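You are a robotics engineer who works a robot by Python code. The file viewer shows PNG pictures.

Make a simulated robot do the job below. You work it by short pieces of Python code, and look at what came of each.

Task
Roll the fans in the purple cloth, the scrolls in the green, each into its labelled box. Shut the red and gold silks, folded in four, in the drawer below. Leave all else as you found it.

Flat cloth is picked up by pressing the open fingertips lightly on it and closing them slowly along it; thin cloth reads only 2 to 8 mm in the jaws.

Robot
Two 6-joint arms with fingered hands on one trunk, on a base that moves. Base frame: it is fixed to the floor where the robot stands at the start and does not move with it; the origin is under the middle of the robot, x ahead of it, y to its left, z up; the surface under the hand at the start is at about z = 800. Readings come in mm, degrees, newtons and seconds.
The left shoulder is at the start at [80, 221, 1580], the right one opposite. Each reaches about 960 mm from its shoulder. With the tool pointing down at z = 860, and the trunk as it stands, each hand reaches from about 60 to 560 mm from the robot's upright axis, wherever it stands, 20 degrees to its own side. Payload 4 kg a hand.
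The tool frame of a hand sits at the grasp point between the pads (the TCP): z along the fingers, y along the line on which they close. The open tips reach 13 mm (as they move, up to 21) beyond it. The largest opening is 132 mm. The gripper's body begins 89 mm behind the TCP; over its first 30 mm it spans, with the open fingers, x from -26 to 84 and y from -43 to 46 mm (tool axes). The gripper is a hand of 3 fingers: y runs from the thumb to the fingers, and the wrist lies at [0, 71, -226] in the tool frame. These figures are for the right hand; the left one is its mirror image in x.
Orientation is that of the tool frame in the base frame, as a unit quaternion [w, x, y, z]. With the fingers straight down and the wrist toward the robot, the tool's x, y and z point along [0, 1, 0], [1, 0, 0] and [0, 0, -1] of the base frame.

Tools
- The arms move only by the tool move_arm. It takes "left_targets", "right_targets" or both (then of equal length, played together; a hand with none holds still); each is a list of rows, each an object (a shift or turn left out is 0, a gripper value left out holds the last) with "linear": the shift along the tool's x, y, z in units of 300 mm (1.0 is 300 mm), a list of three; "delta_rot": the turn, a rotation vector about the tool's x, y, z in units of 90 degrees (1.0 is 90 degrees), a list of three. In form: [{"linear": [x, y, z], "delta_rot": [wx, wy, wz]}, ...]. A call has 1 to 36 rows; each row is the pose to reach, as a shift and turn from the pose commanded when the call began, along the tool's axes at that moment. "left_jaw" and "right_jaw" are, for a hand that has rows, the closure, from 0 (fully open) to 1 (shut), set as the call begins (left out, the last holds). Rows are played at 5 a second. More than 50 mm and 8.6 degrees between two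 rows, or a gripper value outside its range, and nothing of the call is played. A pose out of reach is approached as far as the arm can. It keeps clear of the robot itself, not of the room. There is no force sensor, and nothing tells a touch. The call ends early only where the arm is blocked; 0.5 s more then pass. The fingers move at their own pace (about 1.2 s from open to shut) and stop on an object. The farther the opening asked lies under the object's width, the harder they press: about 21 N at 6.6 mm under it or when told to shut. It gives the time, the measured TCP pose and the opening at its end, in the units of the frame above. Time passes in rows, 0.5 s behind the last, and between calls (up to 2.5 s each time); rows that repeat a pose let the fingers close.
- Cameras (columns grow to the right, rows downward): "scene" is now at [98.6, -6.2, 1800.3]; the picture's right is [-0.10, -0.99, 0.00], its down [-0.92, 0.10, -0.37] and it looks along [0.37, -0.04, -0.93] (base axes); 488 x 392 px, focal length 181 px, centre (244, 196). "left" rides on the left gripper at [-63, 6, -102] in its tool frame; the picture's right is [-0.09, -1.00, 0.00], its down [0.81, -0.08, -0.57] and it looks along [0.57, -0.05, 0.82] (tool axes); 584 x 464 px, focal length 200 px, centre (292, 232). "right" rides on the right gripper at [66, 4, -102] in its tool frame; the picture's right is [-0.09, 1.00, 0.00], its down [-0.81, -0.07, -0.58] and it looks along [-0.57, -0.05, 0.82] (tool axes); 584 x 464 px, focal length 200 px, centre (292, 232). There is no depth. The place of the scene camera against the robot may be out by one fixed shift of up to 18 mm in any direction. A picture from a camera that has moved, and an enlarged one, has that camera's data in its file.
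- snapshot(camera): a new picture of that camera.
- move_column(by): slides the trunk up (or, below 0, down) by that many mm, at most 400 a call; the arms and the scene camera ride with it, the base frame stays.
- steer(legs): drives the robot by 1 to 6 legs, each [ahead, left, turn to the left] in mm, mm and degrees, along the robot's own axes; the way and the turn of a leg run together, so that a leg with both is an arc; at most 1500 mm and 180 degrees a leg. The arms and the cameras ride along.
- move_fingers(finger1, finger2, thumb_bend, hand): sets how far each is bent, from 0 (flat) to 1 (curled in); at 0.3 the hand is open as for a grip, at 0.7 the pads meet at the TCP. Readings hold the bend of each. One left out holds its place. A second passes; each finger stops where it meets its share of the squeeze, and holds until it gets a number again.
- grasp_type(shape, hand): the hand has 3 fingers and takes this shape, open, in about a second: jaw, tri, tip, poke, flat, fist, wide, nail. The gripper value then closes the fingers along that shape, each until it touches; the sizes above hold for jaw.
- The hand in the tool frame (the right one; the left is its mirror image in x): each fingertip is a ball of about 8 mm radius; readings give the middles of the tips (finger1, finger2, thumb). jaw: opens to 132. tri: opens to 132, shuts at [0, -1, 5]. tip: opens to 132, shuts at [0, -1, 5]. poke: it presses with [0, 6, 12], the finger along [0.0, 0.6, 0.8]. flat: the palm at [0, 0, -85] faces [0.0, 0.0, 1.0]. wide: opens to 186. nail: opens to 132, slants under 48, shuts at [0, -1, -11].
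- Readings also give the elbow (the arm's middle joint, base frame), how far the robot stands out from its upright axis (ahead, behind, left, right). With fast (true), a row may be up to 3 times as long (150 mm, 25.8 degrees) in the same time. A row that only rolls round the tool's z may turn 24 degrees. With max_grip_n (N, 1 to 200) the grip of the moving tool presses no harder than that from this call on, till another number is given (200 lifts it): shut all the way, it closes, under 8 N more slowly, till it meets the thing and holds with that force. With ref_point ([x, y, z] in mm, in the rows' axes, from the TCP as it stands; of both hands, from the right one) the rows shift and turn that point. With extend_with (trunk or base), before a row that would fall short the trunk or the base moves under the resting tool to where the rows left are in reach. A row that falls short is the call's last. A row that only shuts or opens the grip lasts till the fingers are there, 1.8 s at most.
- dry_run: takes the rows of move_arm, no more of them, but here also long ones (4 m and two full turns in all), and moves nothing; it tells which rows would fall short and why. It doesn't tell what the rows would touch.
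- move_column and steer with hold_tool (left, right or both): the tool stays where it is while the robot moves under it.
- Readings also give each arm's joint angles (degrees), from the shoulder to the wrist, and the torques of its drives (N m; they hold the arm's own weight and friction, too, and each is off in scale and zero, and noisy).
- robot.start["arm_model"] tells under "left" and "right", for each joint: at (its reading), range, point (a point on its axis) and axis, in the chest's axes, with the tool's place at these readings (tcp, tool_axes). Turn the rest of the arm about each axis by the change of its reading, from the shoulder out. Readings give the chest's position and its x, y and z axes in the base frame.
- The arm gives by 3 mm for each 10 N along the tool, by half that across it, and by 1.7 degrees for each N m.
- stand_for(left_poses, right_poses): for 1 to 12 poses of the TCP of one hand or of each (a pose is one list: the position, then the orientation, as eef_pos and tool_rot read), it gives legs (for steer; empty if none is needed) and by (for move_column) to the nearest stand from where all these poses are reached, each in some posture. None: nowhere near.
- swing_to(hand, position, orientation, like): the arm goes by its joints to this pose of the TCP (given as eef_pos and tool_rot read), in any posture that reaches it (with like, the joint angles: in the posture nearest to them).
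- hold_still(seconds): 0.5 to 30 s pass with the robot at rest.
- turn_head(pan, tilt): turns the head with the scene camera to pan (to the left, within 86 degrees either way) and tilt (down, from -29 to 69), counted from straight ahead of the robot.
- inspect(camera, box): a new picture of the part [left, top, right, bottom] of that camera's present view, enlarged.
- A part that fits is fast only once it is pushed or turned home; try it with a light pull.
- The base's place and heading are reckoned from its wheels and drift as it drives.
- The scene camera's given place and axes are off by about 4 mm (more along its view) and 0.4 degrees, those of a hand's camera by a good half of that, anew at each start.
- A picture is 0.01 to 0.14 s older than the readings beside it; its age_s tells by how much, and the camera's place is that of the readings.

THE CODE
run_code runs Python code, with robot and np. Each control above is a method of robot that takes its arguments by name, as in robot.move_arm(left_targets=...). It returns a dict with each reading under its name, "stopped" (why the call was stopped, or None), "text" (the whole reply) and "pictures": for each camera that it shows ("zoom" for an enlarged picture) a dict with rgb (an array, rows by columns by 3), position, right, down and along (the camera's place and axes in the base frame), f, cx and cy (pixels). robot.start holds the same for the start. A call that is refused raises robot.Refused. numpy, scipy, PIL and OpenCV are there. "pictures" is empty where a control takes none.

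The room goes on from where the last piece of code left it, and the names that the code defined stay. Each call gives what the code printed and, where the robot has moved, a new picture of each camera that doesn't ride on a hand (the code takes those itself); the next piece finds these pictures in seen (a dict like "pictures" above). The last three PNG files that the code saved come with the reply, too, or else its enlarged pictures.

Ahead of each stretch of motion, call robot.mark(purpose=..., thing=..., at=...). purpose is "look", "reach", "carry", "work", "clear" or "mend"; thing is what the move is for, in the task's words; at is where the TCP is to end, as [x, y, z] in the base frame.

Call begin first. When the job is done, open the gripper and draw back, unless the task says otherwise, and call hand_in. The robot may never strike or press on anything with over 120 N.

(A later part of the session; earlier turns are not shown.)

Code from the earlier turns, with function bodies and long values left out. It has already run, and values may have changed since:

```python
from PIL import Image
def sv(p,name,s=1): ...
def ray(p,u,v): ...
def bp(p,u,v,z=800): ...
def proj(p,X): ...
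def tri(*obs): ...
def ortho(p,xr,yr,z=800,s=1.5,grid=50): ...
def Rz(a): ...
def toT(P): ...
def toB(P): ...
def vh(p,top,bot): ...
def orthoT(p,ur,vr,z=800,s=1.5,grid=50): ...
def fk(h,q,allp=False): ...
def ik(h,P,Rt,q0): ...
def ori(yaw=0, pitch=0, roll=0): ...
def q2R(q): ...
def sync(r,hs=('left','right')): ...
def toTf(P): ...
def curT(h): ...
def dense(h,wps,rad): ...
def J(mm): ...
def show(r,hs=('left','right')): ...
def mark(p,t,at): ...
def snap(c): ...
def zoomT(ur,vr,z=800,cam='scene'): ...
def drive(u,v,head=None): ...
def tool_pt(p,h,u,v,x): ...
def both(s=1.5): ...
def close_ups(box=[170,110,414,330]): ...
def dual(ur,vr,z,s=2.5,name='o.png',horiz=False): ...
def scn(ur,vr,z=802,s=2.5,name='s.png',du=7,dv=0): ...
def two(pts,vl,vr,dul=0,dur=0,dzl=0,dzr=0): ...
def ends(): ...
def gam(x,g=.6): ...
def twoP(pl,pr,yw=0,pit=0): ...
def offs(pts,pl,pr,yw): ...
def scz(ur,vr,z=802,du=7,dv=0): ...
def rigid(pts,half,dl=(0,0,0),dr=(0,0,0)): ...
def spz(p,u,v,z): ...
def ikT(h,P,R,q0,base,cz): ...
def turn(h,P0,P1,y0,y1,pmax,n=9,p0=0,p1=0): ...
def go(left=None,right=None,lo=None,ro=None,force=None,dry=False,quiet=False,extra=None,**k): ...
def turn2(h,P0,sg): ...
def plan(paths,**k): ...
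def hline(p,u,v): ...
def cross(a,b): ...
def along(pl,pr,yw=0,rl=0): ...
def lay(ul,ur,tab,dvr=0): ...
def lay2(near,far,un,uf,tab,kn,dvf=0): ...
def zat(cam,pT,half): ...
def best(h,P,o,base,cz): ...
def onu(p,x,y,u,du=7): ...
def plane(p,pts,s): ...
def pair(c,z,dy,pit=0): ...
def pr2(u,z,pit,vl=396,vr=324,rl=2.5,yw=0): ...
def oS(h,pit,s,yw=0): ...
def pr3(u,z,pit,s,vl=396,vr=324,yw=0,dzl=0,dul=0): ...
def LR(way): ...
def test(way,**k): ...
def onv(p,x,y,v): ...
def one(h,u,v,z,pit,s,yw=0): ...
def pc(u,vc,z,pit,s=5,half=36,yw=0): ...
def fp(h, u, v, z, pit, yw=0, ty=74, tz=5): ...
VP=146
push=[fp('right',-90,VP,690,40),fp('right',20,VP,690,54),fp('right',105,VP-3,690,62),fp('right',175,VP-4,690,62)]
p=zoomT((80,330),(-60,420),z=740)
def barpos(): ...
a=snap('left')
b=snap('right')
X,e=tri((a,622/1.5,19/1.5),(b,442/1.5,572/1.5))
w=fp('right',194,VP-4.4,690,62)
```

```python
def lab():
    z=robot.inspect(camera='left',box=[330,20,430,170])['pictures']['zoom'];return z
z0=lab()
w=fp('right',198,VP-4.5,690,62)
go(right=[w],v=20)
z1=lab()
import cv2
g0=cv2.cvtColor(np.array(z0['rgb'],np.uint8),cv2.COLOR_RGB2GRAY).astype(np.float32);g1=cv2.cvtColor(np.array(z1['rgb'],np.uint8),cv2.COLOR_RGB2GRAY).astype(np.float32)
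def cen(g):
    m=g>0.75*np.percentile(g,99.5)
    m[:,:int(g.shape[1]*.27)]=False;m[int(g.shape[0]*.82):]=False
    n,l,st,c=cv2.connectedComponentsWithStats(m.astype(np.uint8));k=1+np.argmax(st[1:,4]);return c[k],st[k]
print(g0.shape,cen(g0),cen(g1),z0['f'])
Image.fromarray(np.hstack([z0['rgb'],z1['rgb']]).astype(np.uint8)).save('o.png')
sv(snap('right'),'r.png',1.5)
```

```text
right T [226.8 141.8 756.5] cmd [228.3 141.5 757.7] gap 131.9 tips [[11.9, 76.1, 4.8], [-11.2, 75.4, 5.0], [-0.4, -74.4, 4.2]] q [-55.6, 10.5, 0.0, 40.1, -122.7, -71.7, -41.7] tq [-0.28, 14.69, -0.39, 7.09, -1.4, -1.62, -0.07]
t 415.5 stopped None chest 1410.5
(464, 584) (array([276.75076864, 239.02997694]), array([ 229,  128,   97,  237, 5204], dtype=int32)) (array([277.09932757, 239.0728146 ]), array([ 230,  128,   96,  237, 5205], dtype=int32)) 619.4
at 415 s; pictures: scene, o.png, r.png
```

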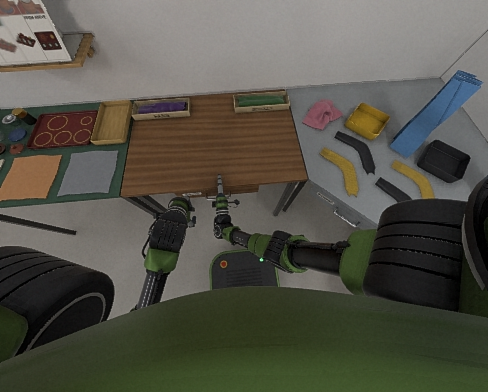

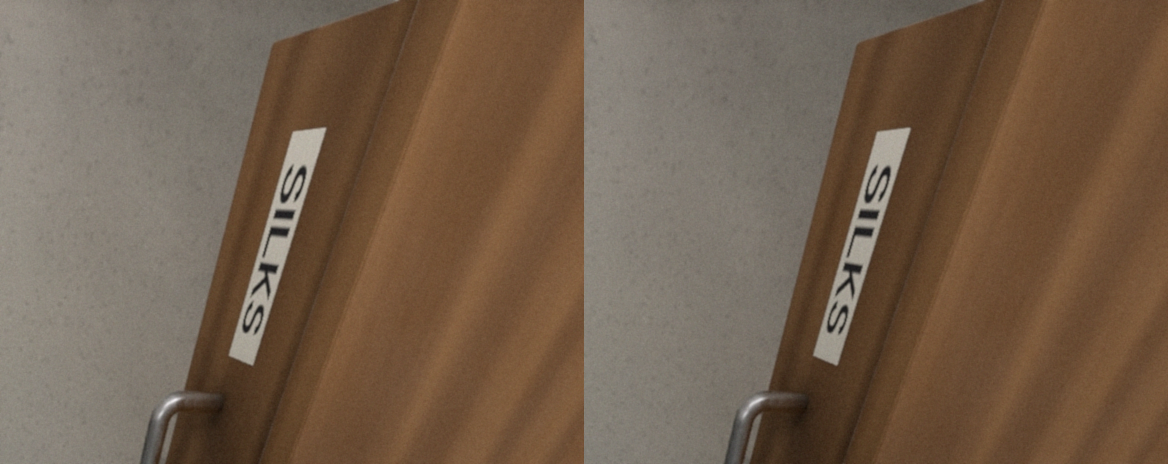

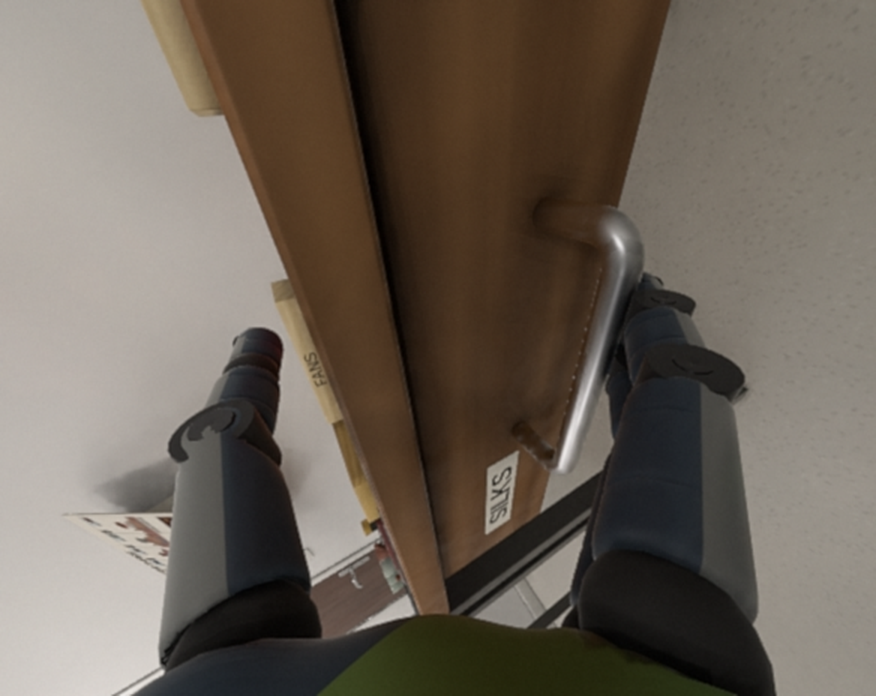

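```python
R_=[fp('right',135,138,692,61),one('right',100,90,810,48,0),one('right',50,10,920,28,0)]
L_=[one('left',38,249,961,14,0),one('left',28,247,962,14,0),one('left',15,244,964,14,0)]
r=go(left=L_,right=R_,v=200,dry=True)
if 'every row' in r['text']:
    mark('clear','SILKS drawer',(50,10,920))
    go(left=L_,right=R_,lo=132,ro=132,v=200,acc=400)
    z2=snap('left');sv(z2,'l.png',1.5)
    sv(robot.inspect(camera='scene',box=[110,75,320,240])['pictures']['zoom'],'s.png',2)
    Image.fromarray(np.array(robot.start['pictures']['scene']['rgb'],np.uint8)).resize((976,784),Image.LANCZOS).save('start.png')
```

```text
10 rows left hand would fall short: row 3, 4, 5, 6, 7, 8, 9, 10 (row 3: joint 3 at its end (1 is at the shoulder); short by 6.0 mm and 0.0 degrees; the last pose is in reach with the trunk moved by 50.0 mm; with extend_with the robot looks for a place from which the rows are in reach)
left fingertips at the last pose, as now bent (base frame): [[68.0, 246.0, 954.0], [61.0, 223.0, 954.0], [104.0, 223.0, 966.0]]
right fingertips at the last pose, as now bent (base frame): [[-15.0, 1.0, 880.0], [-7.0, 24.0, 880.0], [116.0, -25.0, 952.0]]
at 415 s; pictures: scene
```

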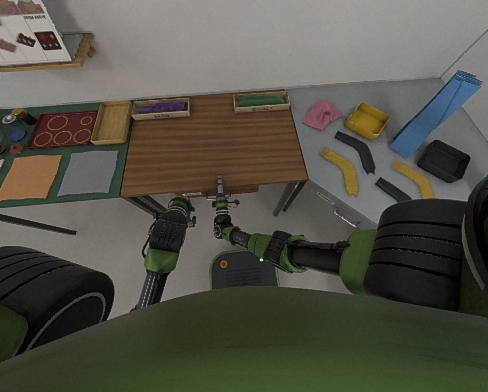

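```python
L_=[one('left',44,249,954,14,0),one('left',42,247,946,14,0),one('left',40,245,935,14,0)]
r=go(left=L_,right=R_,v=200,dry=True)
if 'every row' in r['text']:
    mark('clear','SILKS drawer',(50,10,920))
    go(left=L_,right=R_,lo=132,ro=132,v=200,acc=400)
    z2=snap('left');sv(z2,'l.png',1.5)
    sv(robot.inspect(camera='scene',box=[110,75,320,240])['pictures']['zoom'],'s.png',2)
    Image.fromarray(np.array(robot.start['pictures']['scene']['rgb'],np.uint8)).resize((976,784),Image.LANCZOS).save('start.png')
```

```text
10 rows every row is in reach
left fingertips at the last pose, as now bent (base frame): [[92.0, 240.0, 925.0], [85.0, 217.0, 925.0], [129.0, 217.0, 937.0]]
right fingertips at the last pose, as now bent (base frame): [[-15.0, 1.0, 880.0], [-7.0, 24.0, 880.0], [116.0, -25.0, 952.0]]
left T [ 38.9 244.5 935.4] cmd [ 40. 245. 935.] gap 131.8 tips [[-12.0, 74.1, 5.3], [12.6, 73.8, 6.4], [-0.5, -74.9, 3.1]] q [-24.8, -40.6, 0.0, 143.0, -25.6, -54.2, -148.4] tq [0.24, -3.47, 0.52, 7.0, -0.17, 0.56, -0.1]
right T [ 50.1   9.8 920. ] cmd [ 50.  10. 920.] gap 131.9 tips [[11.3, 74.3, 6.1], [-12.0, 73.6, 4.6], [-0.4, -74.4, 4.2]] q [-60.9, -32.6, 0.0, 130.9, -61.3, -65.9, -110.4] tq [-1.49, -0.99, -0.46, 7.43, -0.69, 0.14, -0.08]
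t 418.1 stopped None chest 1410.5
at 418 s; pictures: scene, l.png, s.png, start.png
```

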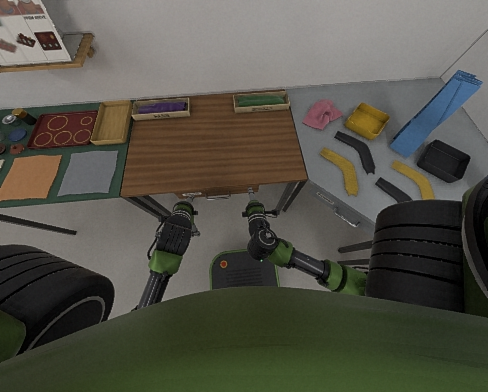

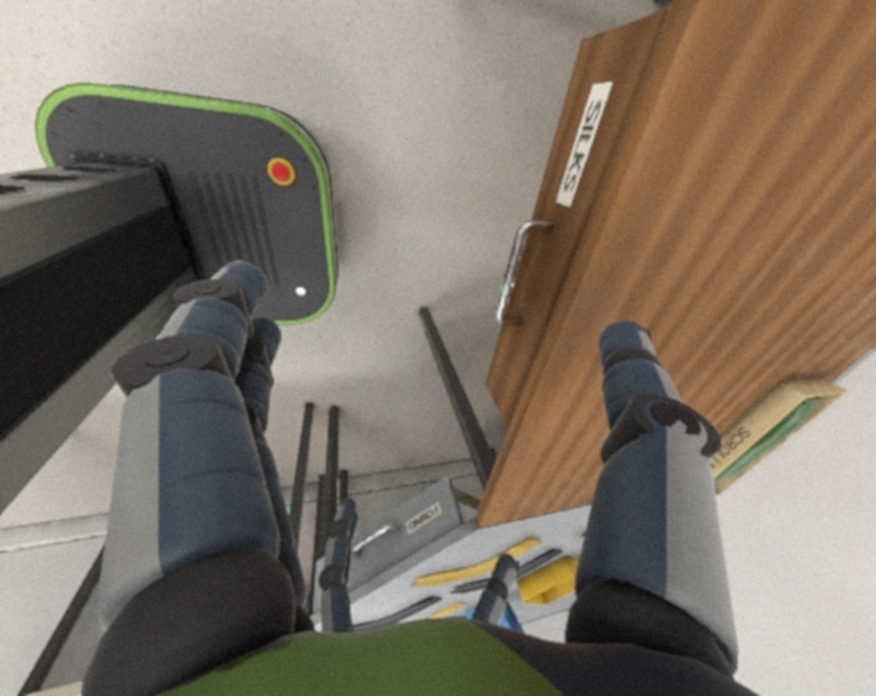

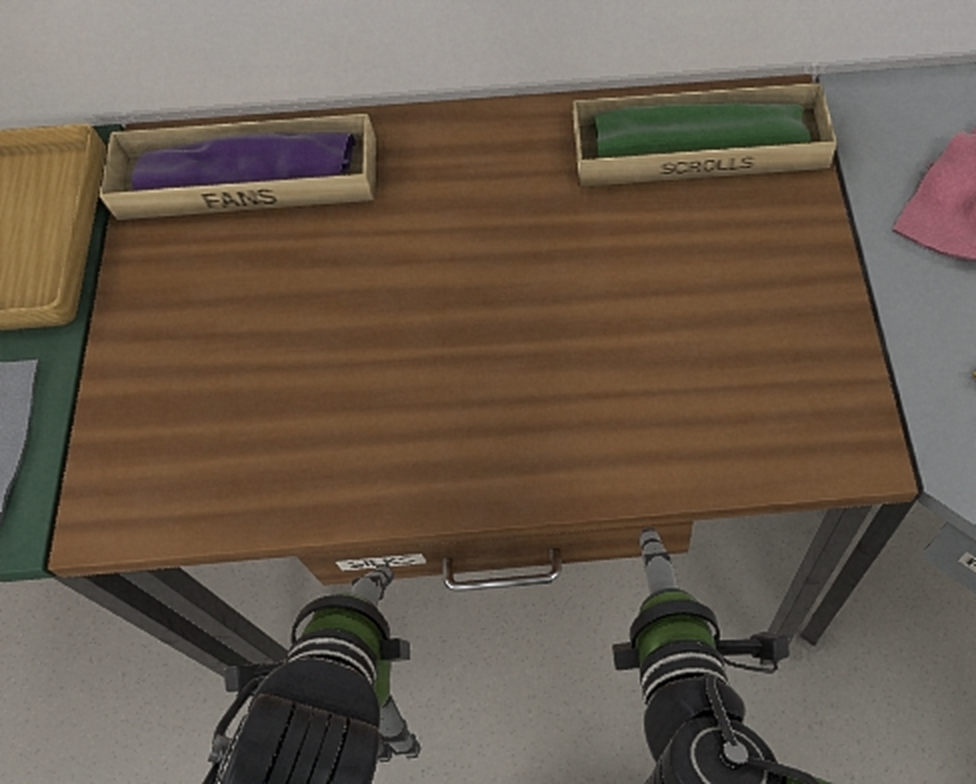

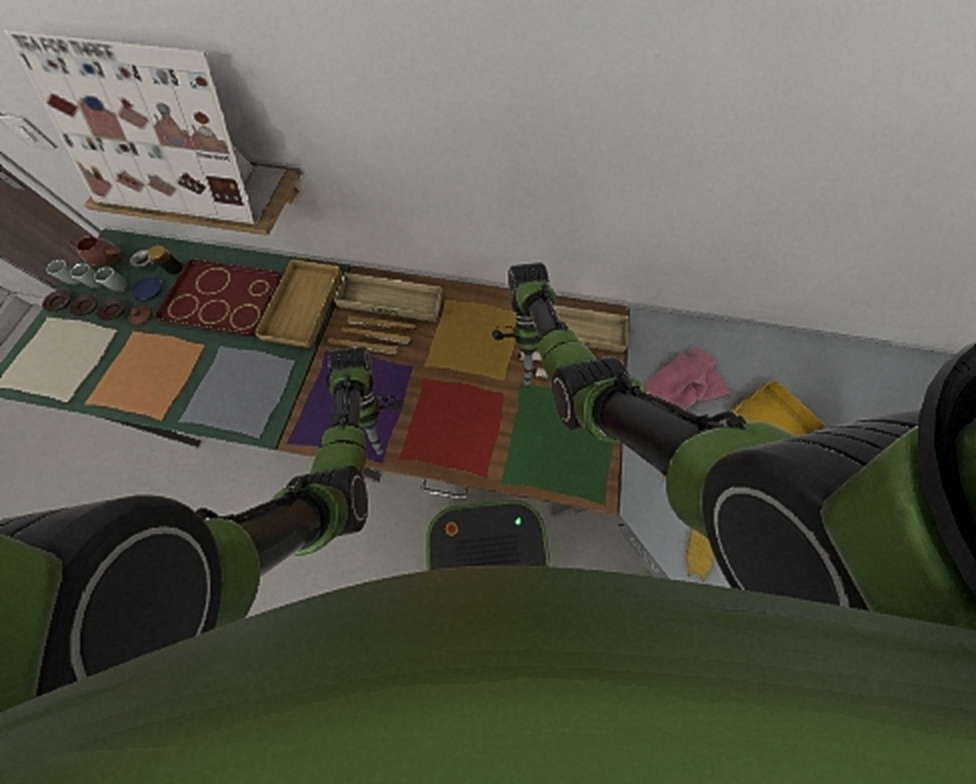

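```python
za=robot.inspect(camera='scene',box=[125,88,197,130])['pictures']['zoom'];zb=robot.inspect(camera='scene',box=[226,82,298,124])['pictures']['zoom']
Image.fromarray(np.vstack([za['rgb'],zb['rgb']]).astype(np.uint8)).resize((900,int(900*(za['rgb'].shape[0]+zb['rgb'].shape[0])/za['rgb'].shape[1])),Image.LANCZOS).save('o.png')
# label corner now vs. at the stop
print('at stop',onv(z1,326,127,0) if False else toT(bp(z1,326,127,740)).round(1))
zz=robot.inspect(camera='left',box=[345,20,445,170])['pictures']['zoom'];sv(zz,'l.png',1)
g=cv2.cvtColor(np.array(zz['rgb'],np.uint8),cv2.COLOR_RGB2GRAY).astype(np.float32)
c2,_=cen(g);c1,_=cen(g1)
for z in (725,735): print(z,toT(bp(z1,*c1,z)).round(1),toT(bp(zz,*c2,z)).round(1))
sv(robot.inspect(camera='scene',box=[0,60,488,260])['pictures']['zoom'],'s.png',2)
```

```text
at stop [227.8 358.7 740. ]
725 [228.7 316.6 725. ] [228.5 316.8 725. ]
735 [222.2 316.5 735. ] [221.3 316.4 735. ]
at 418 s; pictures: o.png, l.png, s.png
```

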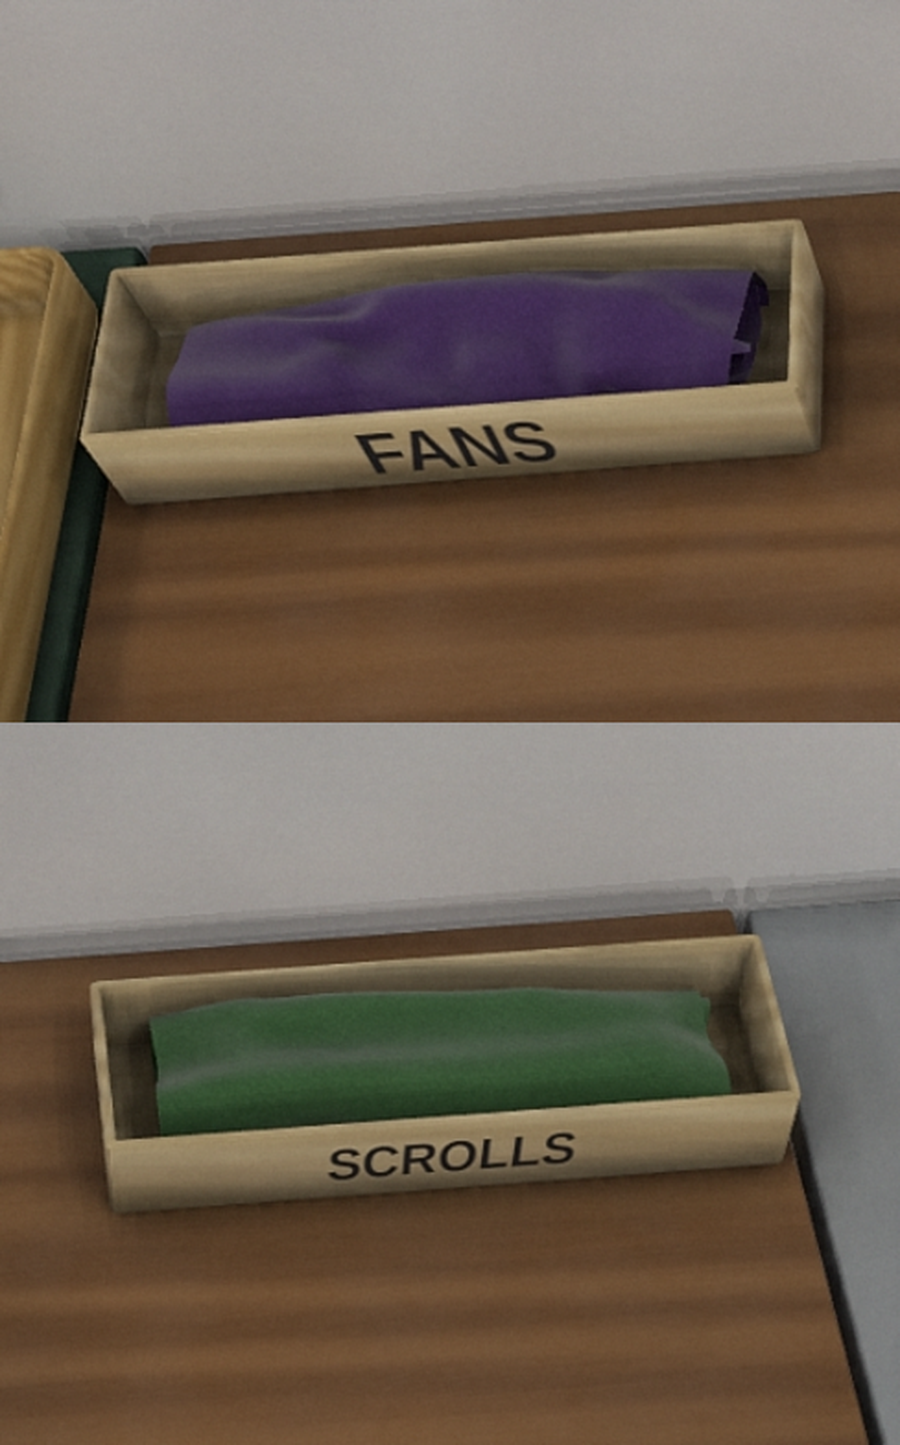

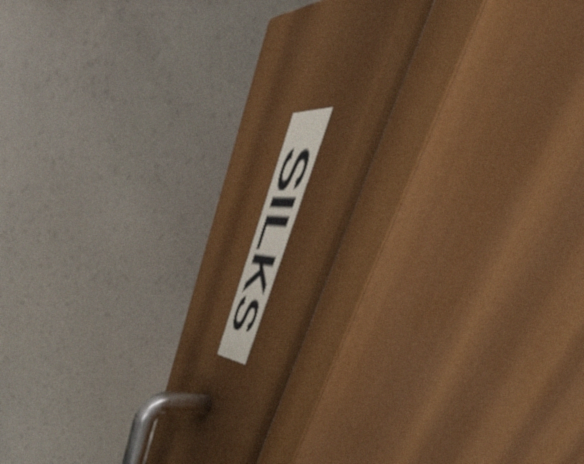

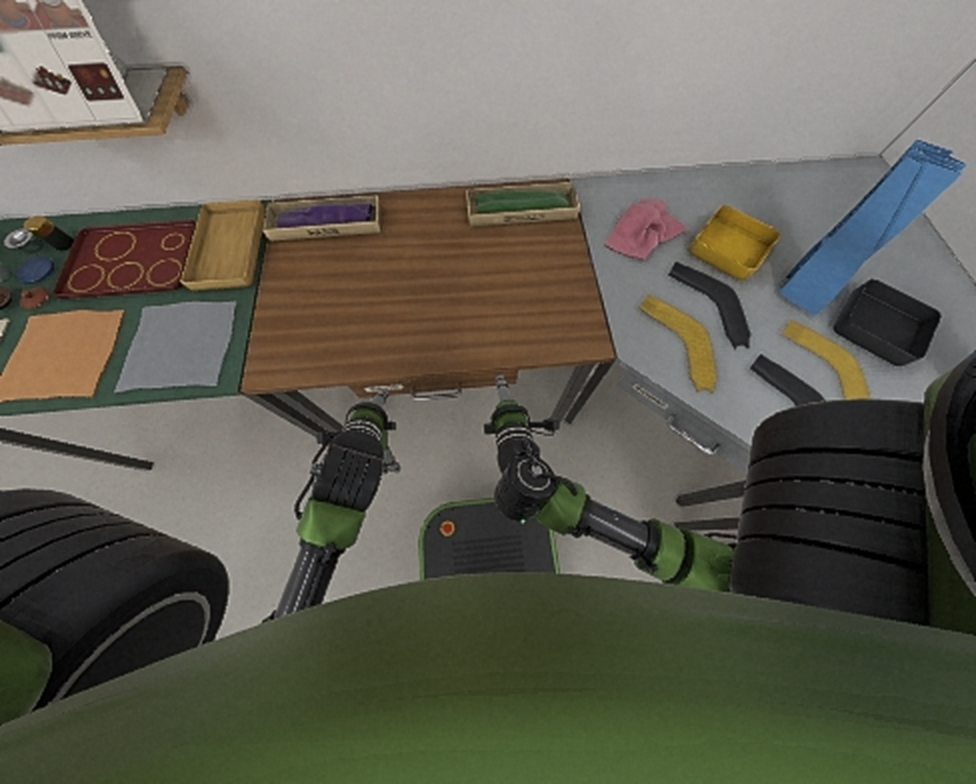

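Request:
hand_in()

```text
Handed in.
```

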